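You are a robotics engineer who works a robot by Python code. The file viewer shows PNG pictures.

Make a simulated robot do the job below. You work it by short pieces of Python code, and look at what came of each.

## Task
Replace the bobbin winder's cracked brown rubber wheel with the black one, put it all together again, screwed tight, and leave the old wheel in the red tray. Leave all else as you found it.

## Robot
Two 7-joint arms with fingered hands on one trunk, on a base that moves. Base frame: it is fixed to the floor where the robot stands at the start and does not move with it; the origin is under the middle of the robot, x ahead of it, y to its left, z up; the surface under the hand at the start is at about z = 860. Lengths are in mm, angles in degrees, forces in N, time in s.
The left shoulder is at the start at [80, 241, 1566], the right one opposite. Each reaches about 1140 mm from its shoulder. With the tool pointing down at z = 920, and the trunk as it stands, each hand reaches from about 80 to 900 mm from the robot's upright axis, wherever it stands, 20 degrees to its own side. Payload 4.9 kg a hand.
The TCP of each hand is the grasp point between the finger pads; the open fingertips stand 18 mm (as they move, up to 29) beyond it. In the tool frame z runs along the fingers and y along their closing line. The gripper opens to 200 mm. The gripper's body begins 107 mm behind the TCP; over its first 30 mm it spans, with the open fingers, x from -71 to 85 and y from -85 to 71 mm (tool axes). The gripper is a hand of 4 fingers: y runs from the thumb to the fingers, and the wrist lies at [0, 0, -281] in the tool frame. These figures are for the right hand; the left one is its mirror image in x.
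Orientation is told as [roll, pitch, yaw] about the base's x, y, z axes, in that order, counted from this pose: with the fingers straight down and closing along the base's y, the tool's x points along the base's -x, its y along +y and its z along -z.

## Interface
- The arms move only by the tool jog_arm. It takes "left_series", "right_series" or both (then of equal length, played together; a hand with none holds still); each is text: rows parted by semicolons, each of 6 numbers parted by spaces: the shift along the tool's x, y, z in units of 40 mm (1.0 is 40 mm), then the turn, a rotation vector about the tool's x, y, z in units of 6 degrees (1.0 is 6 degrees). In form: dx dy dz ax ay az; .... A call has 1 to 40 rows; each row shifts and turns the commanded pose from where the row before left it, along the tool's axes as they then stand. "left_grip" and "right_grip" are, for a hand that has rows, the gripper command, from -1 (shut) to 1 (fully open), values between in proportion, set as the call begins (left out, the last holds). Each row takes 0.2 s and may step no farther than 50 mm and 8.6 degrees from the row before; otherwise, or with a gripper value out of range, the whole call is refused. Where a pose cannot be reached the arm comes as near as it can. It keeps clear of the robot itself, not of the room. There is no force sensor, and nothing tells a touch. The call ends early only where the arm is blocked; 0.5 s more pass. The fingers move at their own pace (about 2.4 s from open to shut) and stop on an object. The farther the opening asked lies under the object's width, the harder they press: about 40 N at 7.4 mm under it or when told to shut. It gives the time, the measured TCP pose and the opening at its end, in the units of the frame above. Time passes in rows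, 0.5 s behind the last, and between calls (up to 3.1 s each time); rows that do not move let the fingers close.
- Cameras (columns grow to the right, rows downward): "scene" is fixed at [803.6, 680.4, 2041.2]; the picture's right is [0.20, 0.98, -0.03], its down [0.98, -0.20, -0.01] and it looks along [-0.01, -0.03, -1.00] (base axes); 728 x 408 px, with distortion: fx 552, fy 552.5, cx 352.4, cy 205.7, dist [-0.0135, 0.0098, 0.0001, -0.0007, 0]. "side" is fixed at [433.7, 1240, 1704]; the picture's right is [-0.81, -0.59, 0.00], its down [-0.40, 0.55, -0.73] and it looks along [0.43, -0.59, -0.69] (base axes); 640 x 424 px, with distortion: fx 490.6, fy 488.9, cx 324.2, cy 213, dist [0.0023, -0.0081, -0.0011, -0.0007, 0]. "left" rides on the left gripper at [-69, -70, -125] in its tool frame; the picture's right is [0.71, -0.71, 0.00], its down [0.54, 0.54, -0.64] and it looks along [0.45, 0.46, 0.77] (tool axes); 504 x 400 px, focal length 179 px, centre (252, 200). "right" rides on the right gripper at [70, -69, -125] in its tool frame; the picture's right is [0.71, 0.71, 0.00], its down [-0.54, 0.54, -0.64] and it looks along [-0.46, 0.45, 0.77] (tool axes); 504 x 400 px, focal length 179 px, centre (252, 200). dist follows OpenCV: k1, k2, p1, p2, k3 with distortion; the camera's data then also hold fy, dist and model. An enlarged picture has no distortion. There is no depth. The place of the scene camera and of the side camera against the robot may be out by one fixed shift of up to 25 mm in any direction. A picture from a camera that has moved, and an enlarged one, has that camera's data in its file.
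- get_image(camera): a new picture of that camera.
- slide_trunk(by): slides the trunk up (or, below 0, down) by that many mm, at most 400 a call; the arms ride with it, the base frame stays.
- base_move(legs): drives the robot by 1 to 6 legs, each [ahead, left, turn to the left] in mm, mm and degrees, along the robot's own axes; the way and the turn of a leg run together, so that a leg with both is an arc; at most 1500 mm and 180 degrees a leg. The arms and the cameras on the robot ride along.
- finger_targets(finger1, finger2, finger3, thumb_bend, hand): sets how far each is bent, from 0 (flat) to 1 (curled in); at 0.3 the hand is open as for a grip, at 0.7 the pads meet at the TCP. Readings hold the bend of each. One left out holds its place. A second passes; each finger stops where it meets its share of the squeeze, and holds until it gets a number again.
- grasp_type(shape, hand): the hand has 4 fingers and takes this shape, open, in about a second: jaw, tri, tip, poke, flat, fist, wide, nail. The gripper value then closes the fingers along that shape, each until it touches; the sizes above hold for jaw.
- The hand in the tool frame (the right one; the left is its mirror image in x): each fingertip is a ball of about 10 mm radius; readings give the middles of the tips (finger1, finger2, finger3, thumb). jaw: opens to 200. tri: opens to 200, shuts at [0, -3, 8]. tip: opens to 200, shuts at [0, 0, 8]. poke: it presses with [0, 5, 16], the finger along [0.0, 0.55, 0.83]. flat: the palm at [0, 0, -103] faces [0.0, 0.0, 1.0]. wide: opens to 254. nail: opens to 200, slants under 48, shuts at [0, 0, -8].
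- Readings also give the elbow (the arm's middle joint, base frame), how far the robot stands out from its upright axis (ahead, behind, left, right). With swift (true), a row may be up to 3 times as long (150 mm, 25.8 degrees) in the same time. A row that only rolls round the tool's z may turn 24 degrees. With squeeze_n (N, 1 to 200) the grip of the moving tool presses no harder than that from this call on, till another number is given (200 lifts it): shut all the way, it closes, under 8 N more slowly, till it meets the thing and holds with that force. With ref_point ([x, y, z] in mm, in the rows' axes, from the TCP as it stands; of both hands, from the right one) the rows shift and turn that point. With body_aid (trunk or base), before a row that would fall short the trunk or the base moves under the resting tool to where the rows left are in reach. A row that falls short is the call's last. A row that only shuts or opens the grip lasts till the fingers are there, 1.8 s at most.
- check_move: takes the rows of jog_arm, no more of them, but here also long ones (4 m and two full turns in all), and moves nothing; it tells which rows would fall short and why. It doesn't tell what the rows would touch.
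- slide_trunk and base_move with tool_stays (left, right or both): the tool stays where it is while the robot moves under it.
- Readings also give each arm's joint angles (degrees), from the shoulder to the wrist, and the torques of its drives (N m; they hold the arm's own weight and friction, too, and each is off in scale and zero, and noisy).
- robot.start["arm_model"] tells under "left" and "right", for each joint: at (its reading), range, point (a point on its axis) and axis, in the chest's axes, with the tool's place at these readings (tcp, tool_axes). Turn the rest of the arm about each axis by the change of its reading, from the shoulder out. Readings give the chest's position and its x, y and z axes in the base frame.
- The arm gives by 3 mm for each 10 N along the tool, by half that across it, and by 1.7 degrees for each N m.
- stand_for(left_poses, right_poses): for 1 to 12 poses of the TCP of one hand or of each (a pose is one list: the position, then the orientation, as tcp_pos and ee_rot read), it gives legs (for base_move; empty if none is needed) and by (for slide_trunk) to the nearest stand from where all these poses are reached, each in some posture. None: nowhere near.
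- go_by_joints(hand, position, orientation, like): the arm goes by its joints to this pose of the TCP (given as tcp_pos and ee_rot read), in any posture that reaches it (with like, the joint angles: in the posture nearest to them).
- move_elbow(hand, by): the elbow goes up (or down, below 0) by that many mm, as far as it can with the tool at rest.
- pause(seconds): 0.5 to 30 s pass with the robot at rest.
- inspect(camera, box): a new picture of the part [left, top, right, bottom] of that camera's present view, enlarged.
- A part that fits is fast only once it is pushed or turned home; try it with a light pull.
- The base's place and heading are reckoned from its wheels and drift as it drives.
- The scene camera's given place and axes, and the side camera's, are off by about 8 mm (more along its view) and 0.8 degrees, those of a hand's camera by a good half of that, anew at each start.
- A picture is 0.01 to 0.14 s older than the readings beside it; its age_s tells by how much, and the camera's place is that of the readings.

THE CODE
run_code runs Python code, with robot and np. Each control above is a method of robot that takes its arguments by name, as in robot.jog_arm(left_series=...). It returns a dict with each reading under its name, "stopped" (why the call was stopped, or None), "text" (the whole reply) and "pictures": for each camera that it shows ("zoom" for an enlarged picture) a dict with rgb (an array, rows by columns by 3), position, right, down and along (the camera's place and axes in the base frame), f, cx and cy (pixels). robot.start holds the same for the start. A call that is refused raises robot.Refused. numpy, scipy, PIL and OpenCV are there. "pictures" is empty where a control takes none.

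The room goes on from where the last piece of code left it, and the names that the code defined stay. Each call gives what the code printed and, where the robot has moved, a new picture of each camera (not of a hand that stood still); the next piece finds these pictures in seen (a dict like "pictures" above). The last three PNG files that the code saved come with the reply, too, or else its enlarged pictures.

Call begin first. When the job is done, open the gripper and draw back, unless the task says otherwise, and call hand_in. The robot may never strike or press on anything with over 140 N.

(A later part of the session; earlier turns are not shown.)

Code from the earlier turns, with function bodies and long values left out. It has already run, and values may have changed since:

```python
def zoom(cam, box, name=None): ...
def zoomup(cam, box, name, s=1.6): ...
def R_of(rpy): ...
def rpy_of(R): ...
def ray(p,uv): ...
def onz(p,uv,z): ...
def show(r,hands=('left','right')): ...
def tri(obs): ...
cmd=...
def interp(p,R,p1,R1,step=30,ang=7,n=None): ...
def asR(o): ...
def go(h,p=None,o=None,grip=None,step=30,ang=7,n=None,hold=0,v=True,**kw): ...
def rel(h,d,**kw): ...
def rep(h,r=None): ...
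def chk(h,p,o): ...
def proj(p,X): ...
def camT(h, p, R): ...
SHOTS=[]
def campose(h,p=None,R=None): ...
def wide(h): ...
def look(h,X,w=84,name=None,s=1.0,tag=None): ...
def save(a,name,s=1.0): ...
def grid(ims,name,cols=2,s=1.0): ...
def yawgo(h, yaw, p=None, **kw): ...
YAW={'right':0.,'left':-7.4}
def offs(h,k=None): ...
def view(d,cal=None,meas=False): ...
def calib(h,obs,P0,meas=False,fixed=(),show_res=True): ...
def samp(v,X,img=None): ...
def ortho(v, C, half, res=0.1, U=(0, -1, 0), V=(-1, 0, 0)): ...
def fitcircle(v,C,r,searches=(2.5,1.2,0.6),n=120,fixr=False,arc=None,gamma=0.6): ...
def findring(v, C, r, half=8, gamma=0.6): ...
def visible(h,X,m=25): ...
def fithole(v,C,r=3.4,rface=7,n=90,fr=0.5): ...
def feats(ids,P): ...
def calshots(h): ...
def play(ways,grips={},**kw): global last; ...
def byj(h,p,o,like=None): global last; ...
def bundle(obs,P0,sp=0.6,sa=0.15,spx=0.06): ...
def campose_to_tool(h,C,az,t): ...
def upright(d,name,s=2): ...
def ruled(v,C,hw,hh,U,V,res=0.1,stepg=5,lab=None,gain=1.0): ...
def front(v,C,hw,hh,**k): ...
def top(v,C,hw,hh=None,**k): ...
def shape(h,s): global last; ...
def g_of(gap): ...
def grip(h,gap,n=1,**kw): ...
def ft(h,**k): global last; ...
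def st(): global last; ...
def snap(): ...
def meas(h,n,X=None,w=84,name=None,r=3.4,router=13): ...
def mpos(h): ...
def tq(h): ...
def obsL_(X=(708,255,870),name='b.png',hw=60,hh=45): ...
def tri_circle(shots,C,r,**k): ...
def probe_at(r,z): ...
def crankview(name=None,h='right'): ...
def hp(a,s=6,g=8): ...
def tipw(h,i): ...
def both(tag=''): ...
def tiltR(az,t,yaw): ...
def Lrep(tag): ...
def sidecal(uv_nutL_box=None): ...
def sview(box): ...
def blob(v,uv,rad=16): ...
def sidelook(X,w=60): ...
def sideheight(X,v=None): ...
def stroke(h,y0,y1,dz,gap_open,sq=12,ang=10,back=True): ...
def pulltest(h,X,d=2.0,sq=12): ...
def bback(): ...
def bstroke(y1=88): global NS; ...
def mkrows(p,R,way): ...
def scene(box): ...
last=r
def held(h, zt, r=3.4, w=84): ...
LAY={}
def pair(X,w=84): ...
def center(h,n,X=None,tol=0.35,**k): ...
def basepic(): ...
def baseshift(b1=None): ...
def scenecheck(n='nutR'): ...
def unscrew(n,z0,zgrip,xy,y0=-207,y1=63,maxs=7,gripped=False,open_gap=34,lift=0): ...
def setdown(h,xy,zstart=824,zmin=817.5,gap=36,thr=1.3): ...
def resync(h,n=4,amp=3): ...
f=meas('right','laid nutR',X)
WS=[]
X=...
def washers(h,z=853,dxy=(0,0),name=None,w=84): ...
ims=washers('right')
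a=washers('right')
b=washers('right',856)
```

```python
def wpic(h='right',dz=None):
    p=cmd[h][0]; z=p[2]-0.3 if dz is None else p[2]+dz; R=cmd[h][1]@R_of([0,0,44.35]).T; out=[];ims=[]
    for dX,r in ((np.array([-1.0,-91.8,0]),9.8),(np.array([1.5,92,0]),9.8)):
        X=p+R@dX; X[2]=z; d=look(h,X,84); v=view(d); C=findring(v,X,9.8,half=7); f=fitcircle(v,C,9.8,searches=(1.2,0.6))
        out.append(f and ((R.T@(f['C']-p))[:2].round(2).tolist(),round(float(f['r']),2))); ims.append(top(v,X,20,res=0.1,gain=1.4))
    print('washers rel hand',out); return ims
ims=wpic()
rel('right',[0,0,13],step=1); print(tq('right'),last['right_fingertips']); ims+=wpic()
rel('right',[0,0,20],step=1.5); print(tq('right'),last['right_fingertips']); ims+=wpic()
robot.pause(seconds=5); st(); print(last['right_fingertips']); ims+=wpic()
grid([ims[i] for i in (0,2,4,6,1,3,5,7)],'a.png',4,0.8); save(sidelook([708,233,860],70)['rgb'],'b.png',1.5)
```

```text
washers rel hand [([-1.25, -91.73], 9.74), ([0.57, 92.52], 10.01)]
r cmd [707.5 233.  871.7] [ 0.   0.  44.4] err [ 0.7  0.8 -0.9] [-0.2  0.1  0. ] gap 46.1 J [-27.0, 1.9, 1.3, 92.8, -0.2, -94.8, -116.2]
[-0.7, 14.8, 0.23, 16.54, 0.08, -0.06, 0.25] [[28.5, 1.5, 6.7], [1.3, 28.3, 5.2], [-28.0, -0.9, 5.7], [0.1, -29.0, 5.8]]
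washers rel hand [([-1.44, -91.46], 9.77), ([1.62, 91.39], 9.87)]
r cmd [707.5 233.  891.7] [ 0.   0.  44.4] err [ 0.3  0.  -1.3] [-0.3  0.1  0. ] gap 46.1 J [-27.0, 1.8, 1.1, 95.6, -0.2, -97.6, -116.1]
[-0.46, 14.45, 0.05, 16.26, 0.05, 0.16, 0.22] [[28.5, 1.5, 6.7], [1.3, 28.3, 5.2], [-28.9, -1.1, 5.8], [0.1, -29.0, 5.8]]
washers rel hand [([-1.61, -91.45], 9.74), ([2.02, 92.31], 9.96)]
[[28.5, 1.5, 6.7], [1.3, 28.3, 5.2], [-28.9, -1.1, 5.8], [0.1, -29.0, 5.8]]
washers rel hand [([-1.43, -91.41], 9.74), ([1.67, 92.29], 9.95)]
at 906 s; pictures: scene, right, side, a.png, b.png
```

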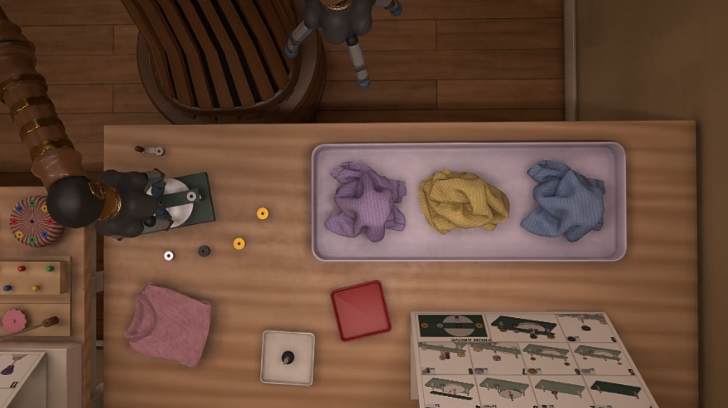

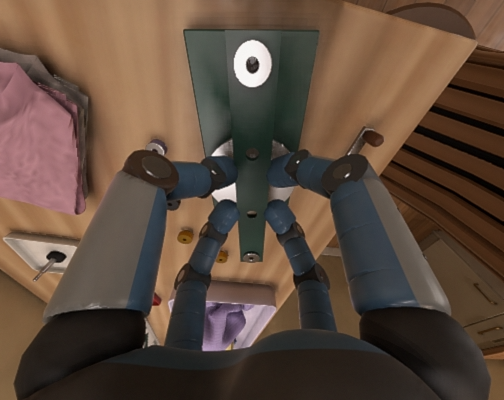

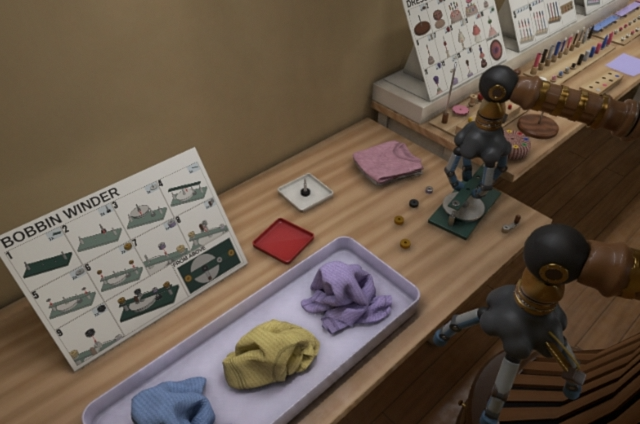

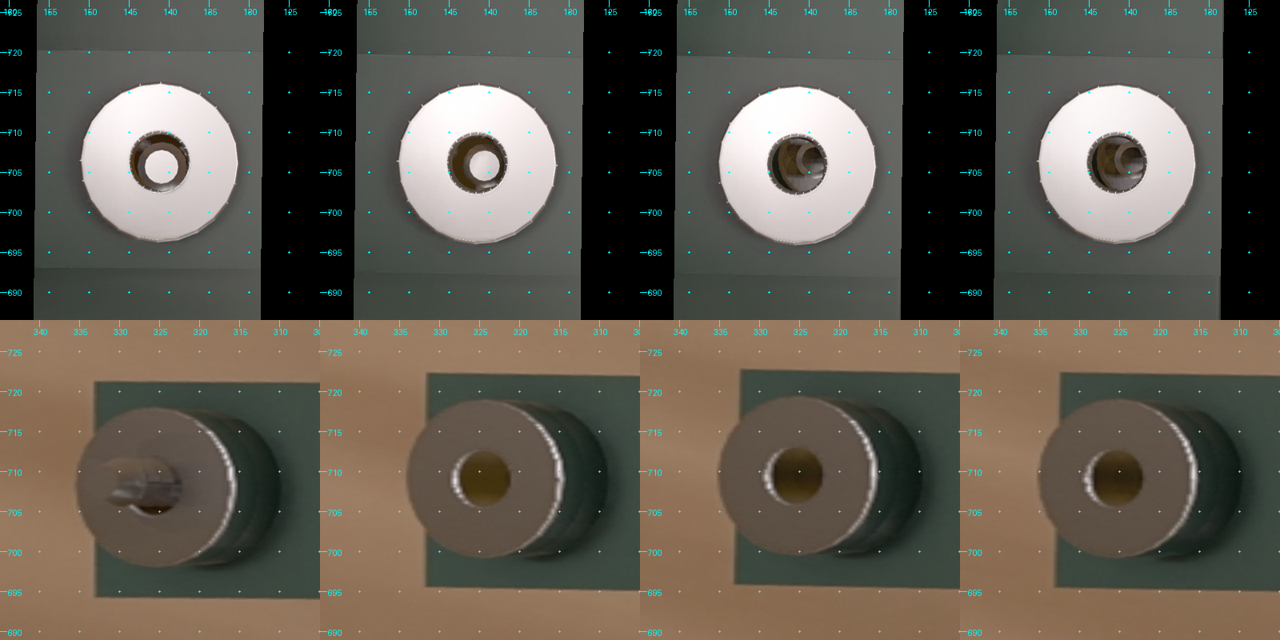

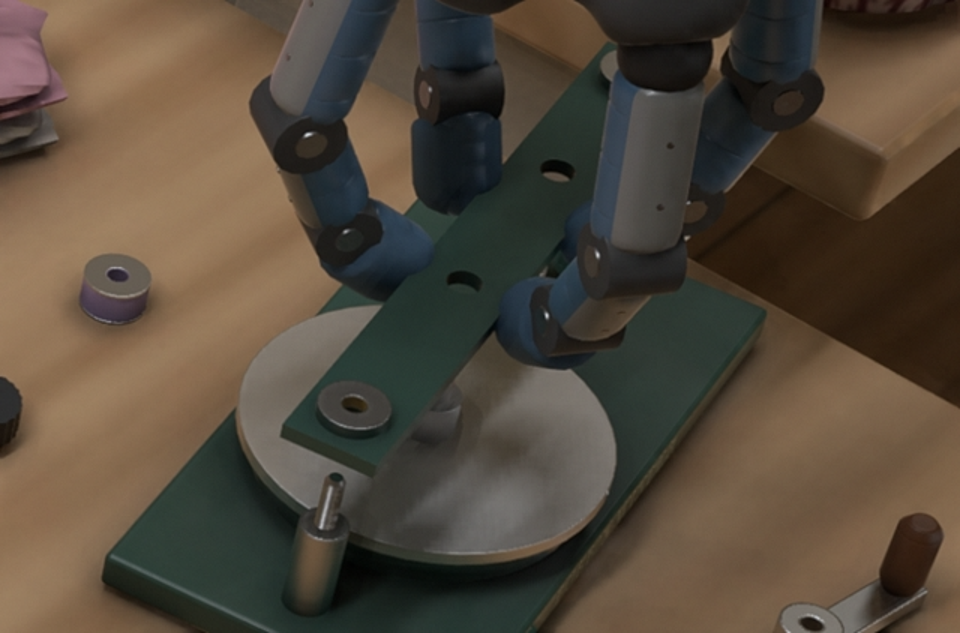

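```python
print(LAY)
rel('right',[0,0,10],step=3,v=False)
go('right',[824.8,344.6,902],step=6); yawgo('right',46.3,v=False,ang=1); go('right',[824.8,344.6,840],step=5); st()
ims=wpic(); 
for n in ('black','nutL'): save(top(view(look('right',[824.8,344.6,815],150)),[824.8,344.6,815.7],60,res=0.15,stepg=10,gain=1.4),'a.png')
save(sidelook([824.8,344.6,820],60)['rgb'],'b.png',1.5)
```

```text
{'black': array([825.74, 304.42, 815.7 ]), 'bobbin': array([820.34, 225.7 , 812.5 ]), 'nutL': array([823.77, 384.84, 815.7 ]), 'nutR': array([769.98, 449.14, 815.7 ])}
r cmd [824.8 344.6 902. ] [ 0.   0.  44.4] err [ 1.3  0.3 -1.6] [-0.3  0.1 -0.1] gap 46.1 J [-32.6, 22.0, 0.6, 70.6, -0.4, -92.7, -109.9]
r cmd [824.8 344.6 840. ] [ 0.   0.  46.3] err [ 0.7 -0.9 -2.7] [ 0.1  0.2 -0. ] gap 46.0 J [-31.9, 23.3, -0.2, 59.9, 0.3, -83.2, -111.7]
washers rel hand [([-1.42, -91.29], 9.71), ([1.49, 91.98], 9.9)]
at 918 s; pictures: scene, right, side, a.png, b.png
```

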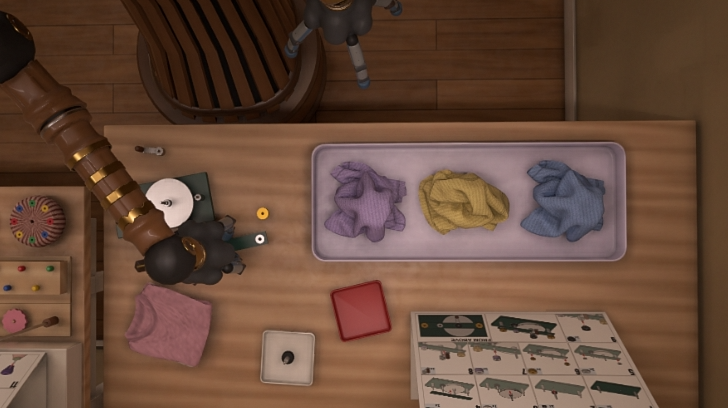

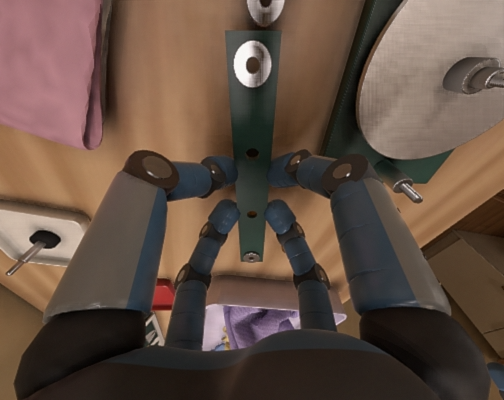

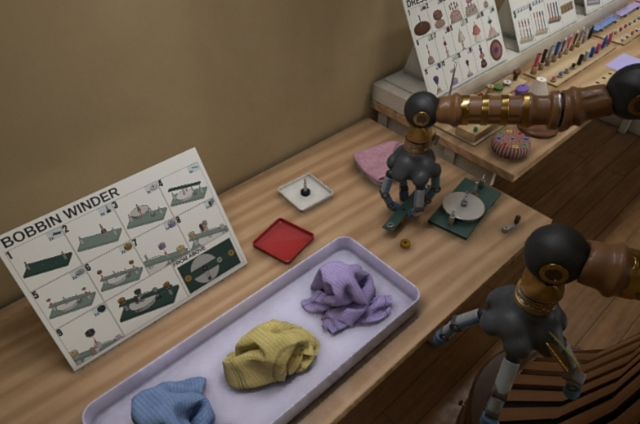

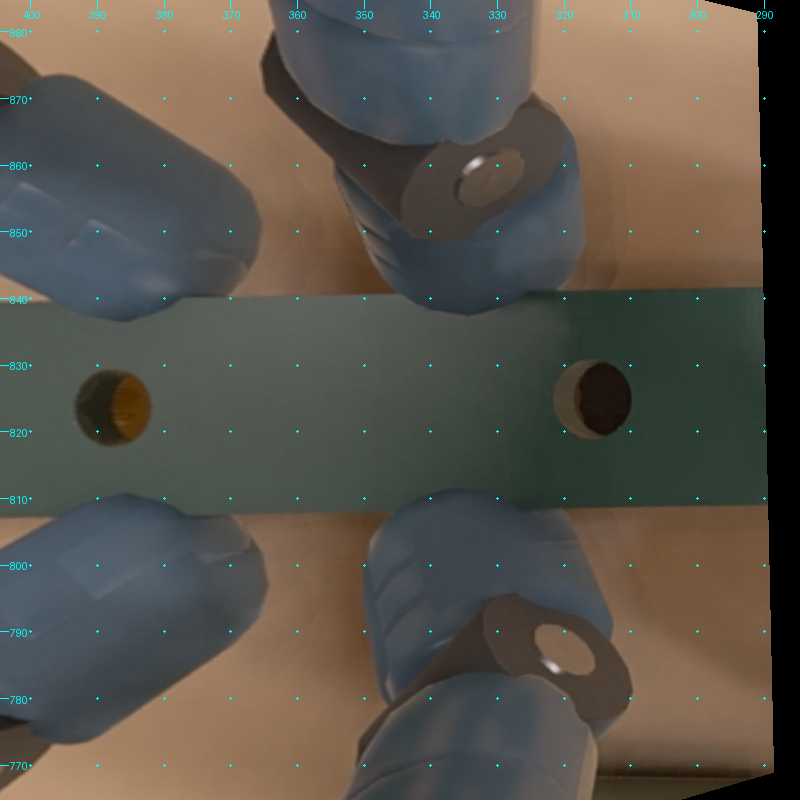

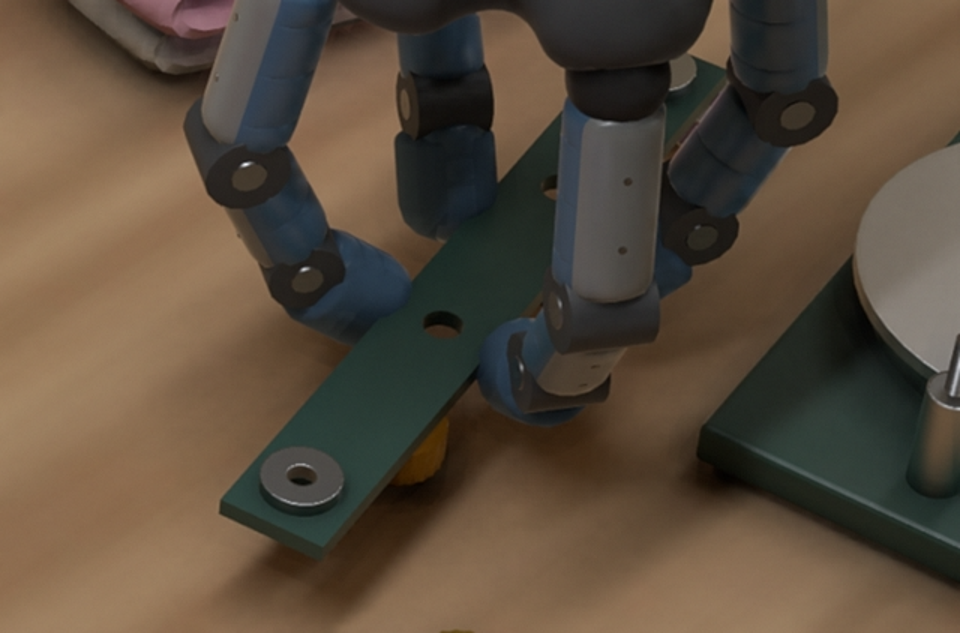

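```python
for z in (831,828,826.5,825.5,824.5):
    go('right',[824.8,344.6,z],step=1.5); print(tq('right')); ims=wpic()
save(sidelook([824.8,344.6,820],60)['rgb'],'b.png',1.5)
```

```text
r cmd [824.8 344.6 831. ] [ 0.   0.  46.3] err [ 0.3  0.1 -0.6] [ 0.1  0.2 -0. ] gap 46.0 J [-31.9, 23.5, -0.3, 58.2, 0.3, -81.8, -111.6]
[-0.79, 22.81, -0.1, 16.11, 0.07, -0.06, 0.27]
washers rel hand [([-1.42, -91.29], 9.72), ([1.5, 91.96], 9.91)]
r cmd [824.8 344.6 828. ] [ 0.   0.  46.3] err [ 0.5  0.  -0.4] [ 0.1  0.2 -0. ] gap 46.0 J [-31.9, 23.8, -0.3, 57.5, 0.3, -81.3, -111.6]
[-0.93, 22.95, 0.06, 16.47, 0.07, -0.02, 0.28]
washers rel hand [([-1.42, -91.29], 9.72), ([1.5, 91.96], 9.91)]
r cmd [824.8 344.6 826.5] [ 0.   0.  46.3] err [ 0.6  0.4 -2.7] [ 0.1  0.2 -0. ] gap 46.0 J [-31.9, 23.8, -0.4, 57.1, 0.3, -80.9, -111.6]
[-0.7, 23.14, -0.1, 16.12, 0.1, 0.05, 0.28]
washers rel hand [([-1.42, -91.29], 9.71), ([1.5, 91.97], 9.9)]
r cmd [824.8 344.6 825.5] [ 0.   0.  46.3] err [ 0.5  0.3 -2.1] [ 0.1  0.1 -0. ] gap 46.0 J [-31.9, 23.8, -0.4, 57.1, 0.3, -80.8, -111.6]
[-1.07, 23.08, -0.04, 15.6, 0.12, 0.03, 0.26]
washers rel hand [([-1.44, -91.33], 9.69), ([1.5, 92.49], 9.96)]
r cmd [824.8 344.6 824.5] [ 0.   0.  46.3] err [ 0.2 -0.5 -1.1] [ 0.1  0.1 -0. ] gap 46.2 J [-31.8, 23.8, -0.4, 56.9, 0.3, -80.7, -111.6]
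[-1.16, 21.73, -0.11, 14.07, 0.1, -0.15, 0.29]
washers rel hand [([-1.5, -91.33], 9.71), ([1.47, 93.18], 10.01)]
at 923 s; pictures: scene, right, side, b.png
```

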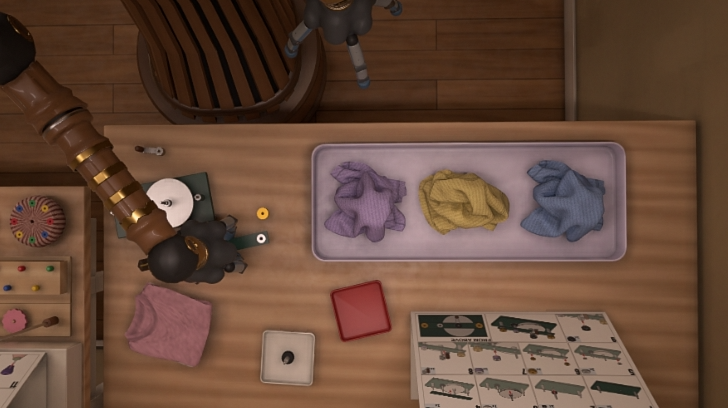

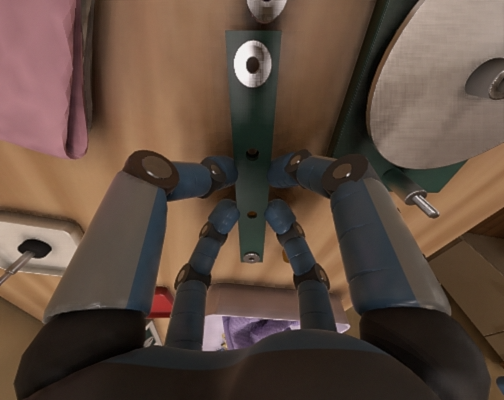

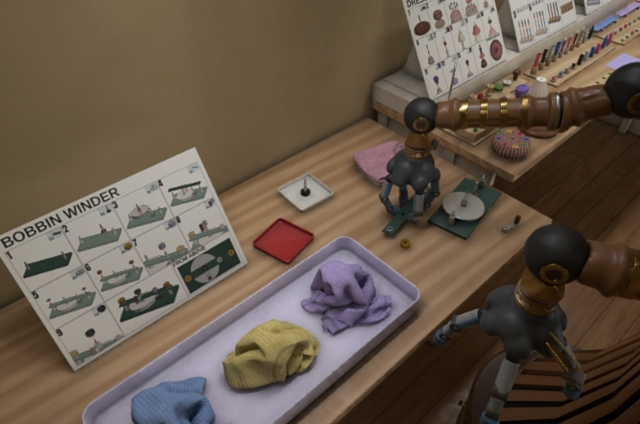

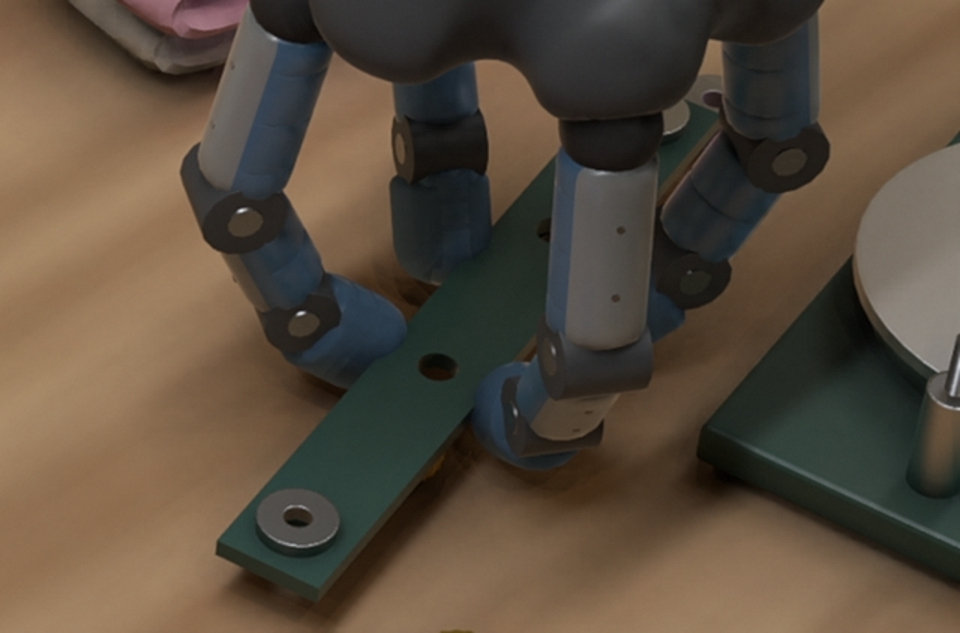

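```python
go('right',[824.8,344.6,825.3],v=False); grip('right',58,2); st(); print(last['right_fingertips']); ims=wpic(dz=-1.5)
BRIDGE_POSE=(cmd['right'][0].copy(),YAW['right'])
rel('right',[0,0,25],step=4); ims+=wpic(dz=-26.5); grid(ims,'a.png',4,0.8)
rel('right',[0,0,70],v=False); grip('right',122,3)
yawgo('right',44.3,[708.4,254.7,925],step=15); go('right',[708.4,254.7,870],step=12); st()
def wheelfit(h,z=830.5,C0=(708.4,254.7),name=None):
    X=np.array([C0[0],C0[1],z]); d=look(h,X,170); v=view(d); f=fitcircle(v,X,53.7,searches=(3,1.5,0.6),n=240)
    print('wheel',f['C'].round(2),round(f['r'],2),round(f['mad'],2))
    if name: save(top(v,X,80,res=0.2,stepg=10,gain=1.3),name)
    return f
wheelfit('right',name='b.png')
```

```text
r gap 58.0 [0.59, 0.59, 0.59, 0.58] [[37.5, -0.4, 7.6], [0.0, 38.1, 8.0], [-37.9, 0.4, 8.3], [-0.6, -38.3, 8.2]]
[[37.5, -0.4, 7.6], [0.0, 38.1, 8.0], [-37.9, 0.4, 8.3], [-0.6, -38.3, 8.2]]
washers rel hand [([-1.78, -91.3], 9.87), ([1.84, 96.4], 10.18)]
r cmd [824.8 344.6 850.3] [ 0.   0.  46.3] err [ 1.5 -0.8 -3.1] [ 0.1  0.2 -0. ] gap 57.8 J [-31.7, 23.0, -0.6, 61.7, 0.4, -84.6, -111.5]
washers rel hand [([-2.45, -90.92], 9.86), ([1.15, 96.68], 10.15)]
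r gap 121.1 [0.46, 0.46, 0.46, 0.46] [[71.3, 0.4, 7.8], [0.8, 70.2, 7.5], [-71.3, -0.1, 8.5], [0.1, -69.5, 7.5]]
r cmd [708.4 254.7 925. ] [ 0.   0.  44.3] err [-0.6  0.2 -1.9] [-0.2 -0.2  0. ] gap 121.1 J [-27.9, 3.0, -0.5, 98.9, -0.2, -101.7, -113.3]
r cmd [708.4 254.7 870. ] [ 0.   0.  44.3] err [ 2.3 -0.9 -1. ] [0. 0. 0.] gap 121.1 J [-27.4, 2.9, -0.6, 91.4, 0.2, -94.3, -113.7]
wheel [706.74 255.85 830.5 ] 54.11 0.07
at 934 s; pictures: scene, right, side, a.png, b.png
```

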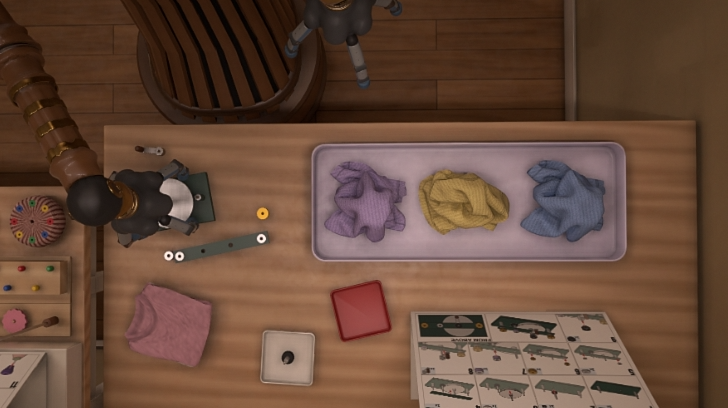

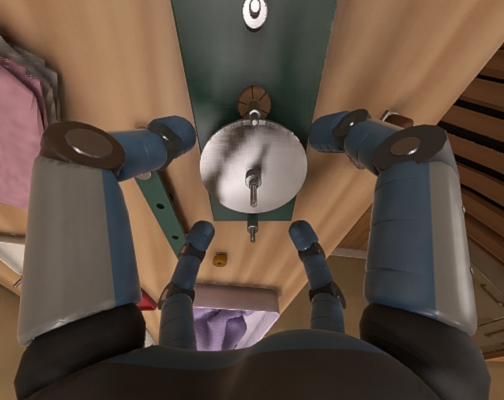

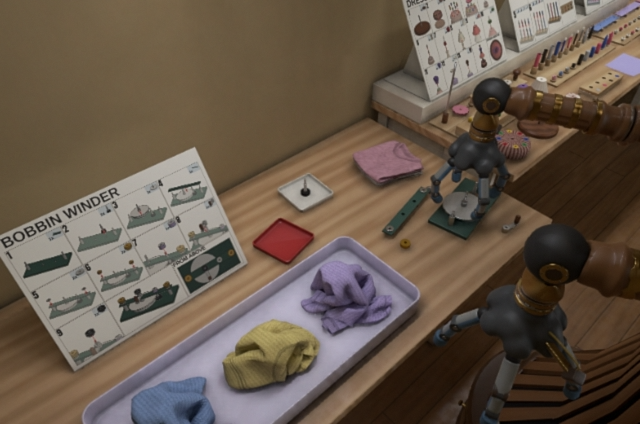

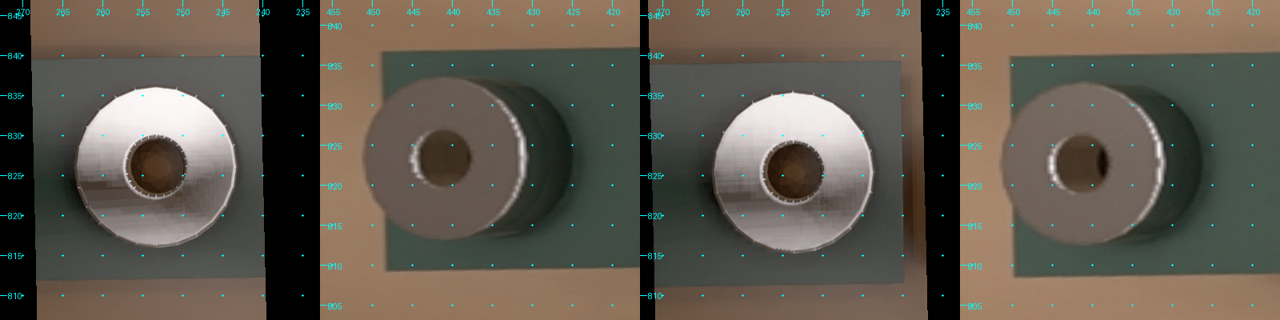

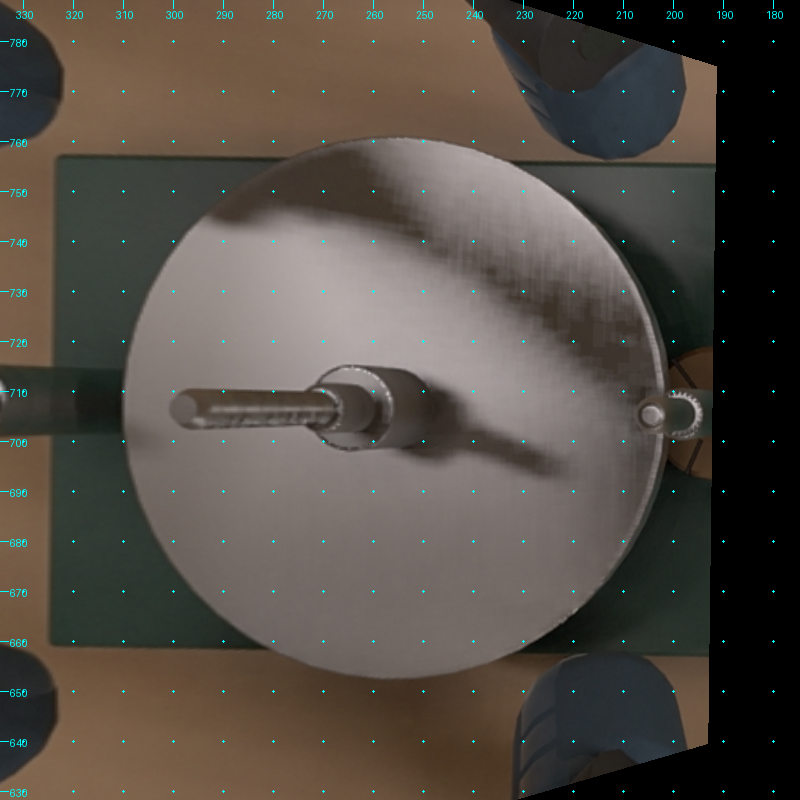

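```python
cmd['right'][0]=cmd['right'][0]+[0,0,-1.3]
go('right',[707.2,255.0,836.0],step=5); st(); f=wheelfit('right'); off=(cmd['right'][0]-f['C'])[:2]; print(off)
if 0.4<np.linalg.norm(off)<3: rel('right',[-off[0],-off[1],0])
grip('right',92,4,squeeze_n=22); st(); rep('right'); print(last['right_fingertips'],tq('right')); WHEEL_GRIP=cmd['right'][0].copy()
wheelfit('right')
rel('right',[0,0,3],step=1); print(tq('right')); wheelfit('right',833.5,name='a.png'); save(sidelook([708,254,840],60)['rgb'],'b.png',1.5)
```

```text
r cmd [707.2 255.  836. ] [ 0.   0.  44.3] err [ 1.9 -1.2 -0.2] [0. 0. 0.] gap 121.1 J [-27.3, 3.0, -0.9, 86.8, 0.2, -89.7, -113.5]
wheel [707.13 255.   830.5 ] 53.68 0.09
[0.06 0.01]
r gap 102.5 [0.5, 0.5, 0.5, 0.49] [[60.0, 0.2, 7.8], [0.0, 60.3, 8.5], [-59.9, 0.5, 8.0], [0.1, -60.5, 7.9]]
r cmd [707.2 255.  836. ] [ 0.   0.  44.3] err [ 2.  -1.3 -0.6] [ 0.1 -0.1  0. ] gap 102.5 J [-27.4, 2.9, -0.9, 86.8, 0.1, -89.6, -113.5]
[[60.0, 0.2, 7.8], [0.0, 60.3, 8.5], [-59.9, 0.5, 8.0], [0.1, -60.5, 7.9]] [-0.7, 15.47, -0.09, 16.43, 0.03, 0.08, 0.31]
wheel [707.12 255.56 830.5 ] 53.97 0.11
r cmd [707.2 255.  839. ] [ 0.   0.  44.3] err [ 0.8 -0.3 -0.8] [0. 0. 0.] gap 102.6 J [-27.3, 2.9, -0.9, 87.3, 0.1, -90.0, -113.5]
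[-0.55, 14.73, -0.15, 17.24, 0.19, -0.08, 0.25]
wheel [707.2  255.36 833.5 ] 53.99 0.1
at 940 s; pictures: scene, right, side, a.png, b.png
```

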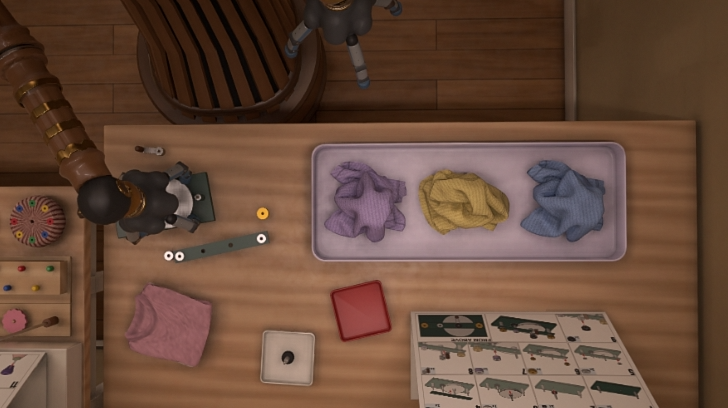

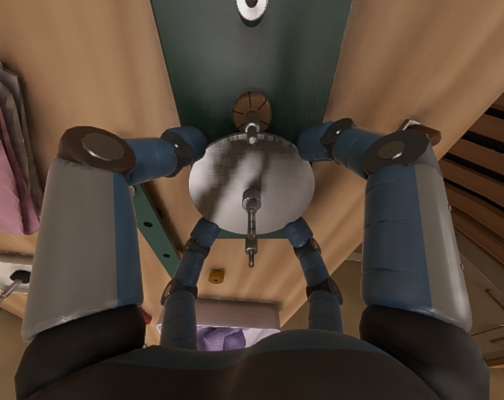

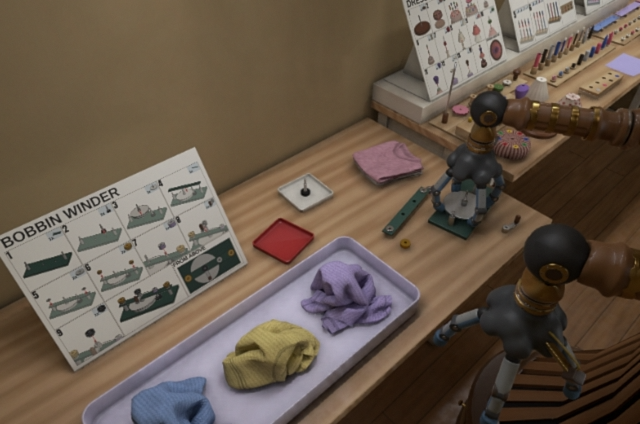

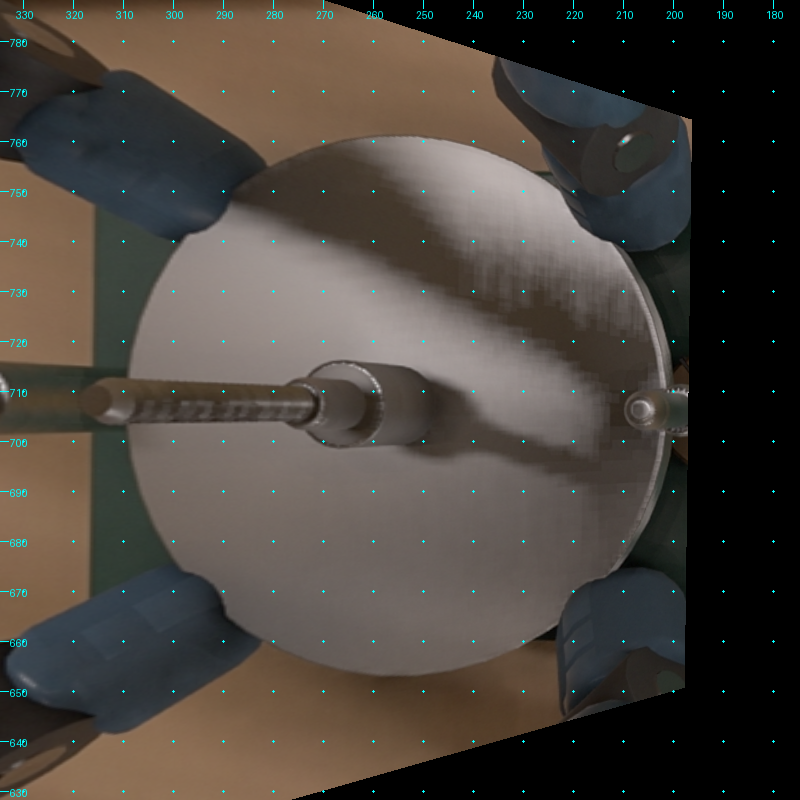

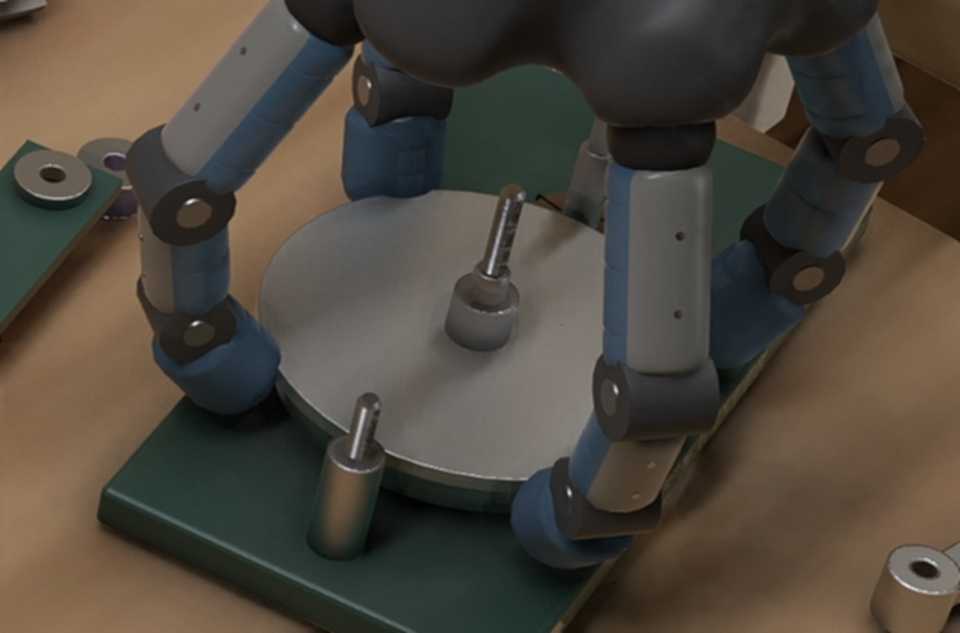

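```python
rel('right',[0,0,12],step=1.5); rel('right',[0,0.7,55],step=4); print(tq('right'),last['right_fingertips'])
p=cmd['right'][0]; wheelfit('right',p[2]-5.0,p[:2]); save(sidelook([708,240,850],70)['rgb'],'b.png',1.5)
go('right',[665,452,905],step=10); go('right',[665,452,835],step=8)
t0=np.array(tq('right'))
for z in (826,823,821.5,820.5,819.5):
    go('right',[665,452,z],step=2); t=np.array(tq('right')); print((t-t0).round(1)); wheelfit('right',z-5,(665,452))
    if z<824 and (t0-t)[3]>1.5: break
save(sidelook([665,452,820],70)['rgb'],'a.png',1.5)
```

```text
r cmd [707.2 255.  851. ] [ 0.   0.  44.3] err [-1.2  1.  -1.2] [0. 0. 0.] gap 102.6 J [-27.3, 2.7, -1.0, 89.0, 0.2, -91.6, -113.4]
r cmd [707.2 255.7 906. ] [ 0.   0.  44.3] err [-0.6 -0.5 -0.3] [0. 0. 0.] gap 102.6 J [-27.1, 2.6, -1.2, 96.7, 0.2, -99.3, -113.4]
[-1.22, 15.11, -0.19, 17.35, 0.06, 0.09, 0.28] [[60.0, 0.2, 7.8], [0.0, 60.3, 8.5], [-60.5, -0.6, 8.0], [0.6, -60.6, 8.3]]
wheel [707.23 255.68 900.99] 53.77 0.11
r cmd [665. 452. 905.] [ 0.   0.  44.3] err [-0.2 -1.2  0.1] [0. 0. 0.] gap 102.5 J [-42.8, 11.4, -8.2, 86.2, 1.7, -97.3, -90.7]
r cmd [665. 452. 835.] [ 0.   0.  44.3] err [ 1.  -1.5  0.8] [0. 0. 0.] gap 102.5 J [-42.6, 12.1, -8.8, 75.4, 1.9, -87.2, -90.6]
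r cmd [665. 452. 826.] [ 0.   0.  44.3] err [0.3 0.6 0.2] [0. 0. 0.] gap 102.5 J [-42.6, 12.3, -8.9, 73.9, 2.0, -85.9, -90.6]
[-0.2 -0.  -0.4 -0.7  0.   0.   0. ]
wheel [665.02 451.78 821.  ] 53.64 0.13
r cmd [665. 452. 823.] [ 0.   0.  44.3] err [ 0.2 -1.1 -0.1] [0. 0. 0.] gap 102.5 J [-42.6, 12.3, -8.9, 73.5, 2.0, -85.5, -90.6]
[ 0.2  0.4  0.   0.2  0.1 -0.   0. ]
wheel [665.09 451.74 818.  ] 53.58 0.11
r cmd [665.  452.  821.5] [ 0.   0.  44.3] err [ 0.6 -1.4  0.4] [0. 0. 0.] gap 102.5 J [-42.6, 12.3, -8.9, 73.2, 2.0, -85.3, -90.6]
[-0.2  0.4 -0.2 -0.1 -0.   0.   0. ]
wheel [665.11 451.74 816.5 ] 53.58 0.1
r cmd [665.  452.  820.5] [ 0.   0.  44.3] err [ 0.7 -1.3  1.4] [ 0.1 -0.1  0. ] gap 102.5 J [-42.6, 12.3, -9.0, 73.2, 2.0, -85.2, -90.5]
[-0.3 -0.4 -0.3 -1.4  0.   0.1  0. ]
wheel [665.1  451.76 815.5 ] 53.59 0.11
r cmd [665.  452.  819.5] [ 0.   0.  44.3] err [ 0.7 -1.3  2.1] [-0.  -0.1  0. ] gap 102.5 J [-42.6, 12.3, -9.0, 73.2, 1.9, -85.2, -90.5]
[-0.1 -1.  -0.3 -3.2  0.2  0.2  0. ]
wheel [665.13 451.83 814.5 ] 53.61 0.12
at 955 s; pictures: scene, right, side, b.png, a.png
```

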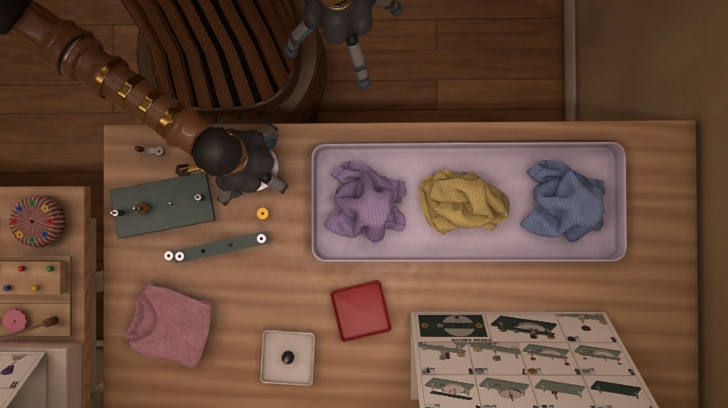

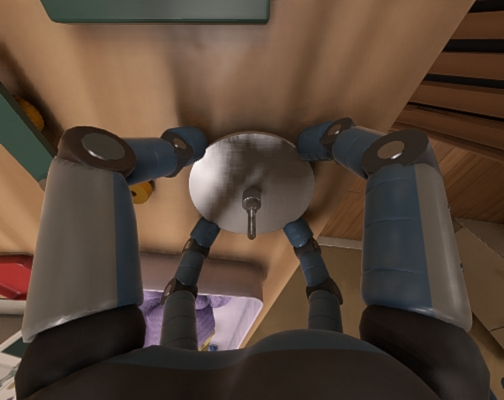

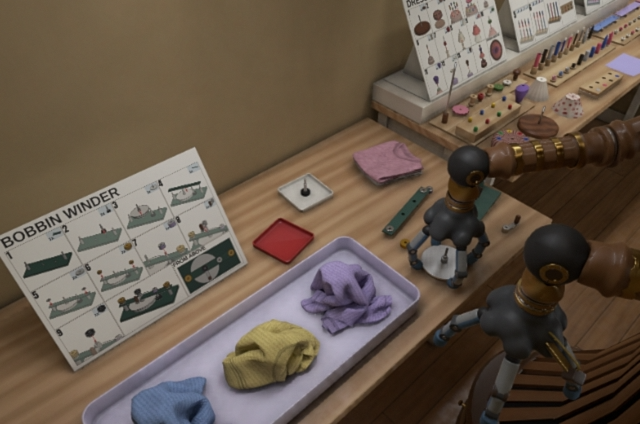

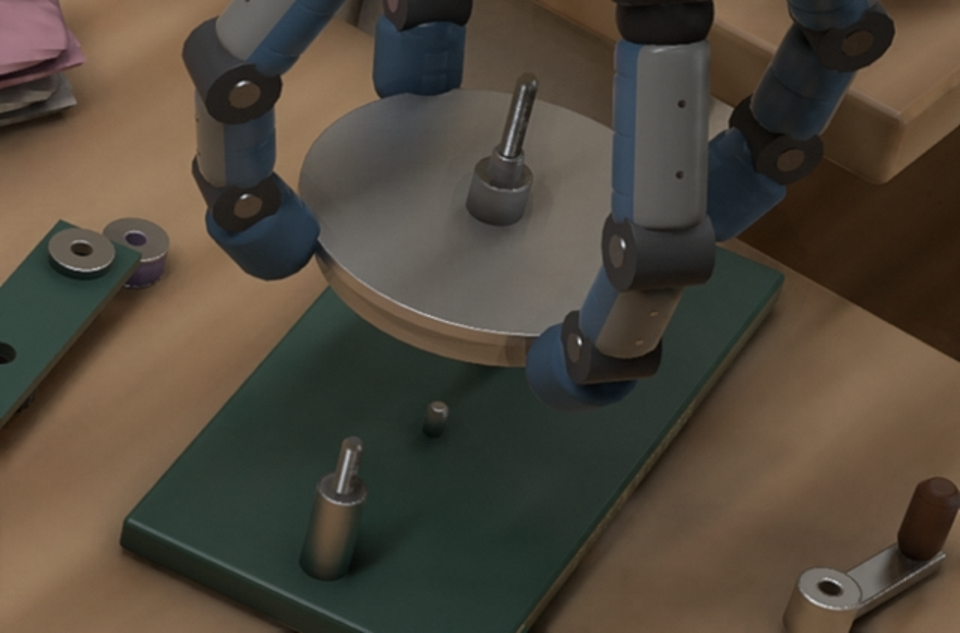

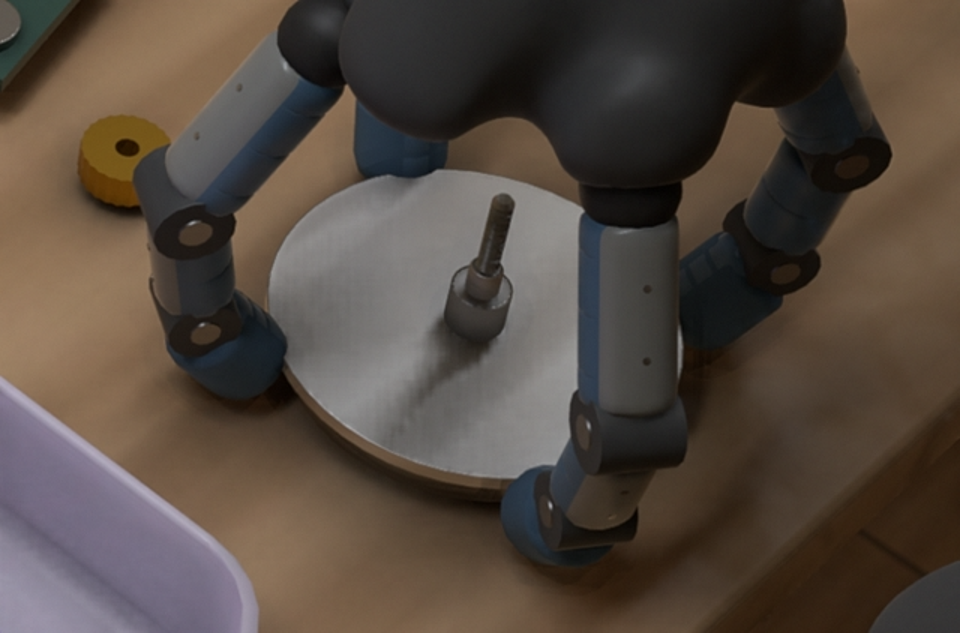

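```python
go('right',[665,452,821.2],v=False); grip('right',122,3); st(); f=wheelfit('right',816.2,(665,452)); LAY['wheel']=f['C']
rel('right',[0,0,20],step=5,v=False); rel('right',[0,0,75],step=15,v=False); grip('right',150,2)
ims=[]; PINS=[]
for y,p in ((45,[708,240,915]),(-45,[708,225,915]),(-135,[708,215,925]),(-225,[708,225,915])):
    yawgo('right',y,p,v=False); st(); rep('right')
    d=look('right',[708,225,828],130); PINS.append(d); ims.append(top(view(d),[708,225,823],50,res=0.16,gain=1.5,stepg=10))
    for X in ([706.5,141,863],[709.5,324.5,863],[708.4,254.7,823]):
        if visible('right',X): PINS.append(look('right',X,84,tag=str(X[1])))
grid(ims,'a.png')
```

```text
r gap 121.7 [0.46, 0.46, 0.46, 0.46] [[70.0, 0.3, 7.8], [0.1, 70.8, 7.8], [-71.0, 0.0, 7.9], [-0.3, -71.1, 8.1]]
wheel [664.57 452.38 816.2 ] 53.83 0.1
r gap 147.3 [0.4, 0.4, 0.4, 0.41] [[84.4, -0.1, 8.0], [-1.0, 84.9, 8.4], [-84.5, -0.3, 8.4], [0.6, -84.2, 7.6]]
r cmd [708. 240. 915.] [ 0.  0. 45.] err [ 0.1 -0.2  0.5] [-0.1  0.1 -0.2] gap 147.3 J [-26.0, 2.3, -0.6, 98.4, 0.0, -100.8, -115.7]
r cmd [708. 225. 915.] [  0.   0. -45.] err [ 0.8 -0.6  0.5] [ 0.1  0.1 -0.1] gap 147.3 J [-25.6, 1.7, 1.1, 99.1, 0.3, -100.8, -27.8]
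r cmd [708. 215. 925.] [   0.    0. -135.] err [0.4 0.4 0. ] [-0.1  0.1 -0.2] gap 147.3 J [-25.5, 1.5, 2.0, 100.5, 0.0, -102.1, 61.2]
r cmd [708. 225. 915.] [  0.   0. 135.] err [ 0.7 -0.2 -0.8] [ 0.1  0.3 -0.1] gap 147.3 J [-26.5, 1.7, 2.0, 99.0, 0.3, -100.8, 152.2]
at 974 s; pictures: scene, right, side, a.png
```

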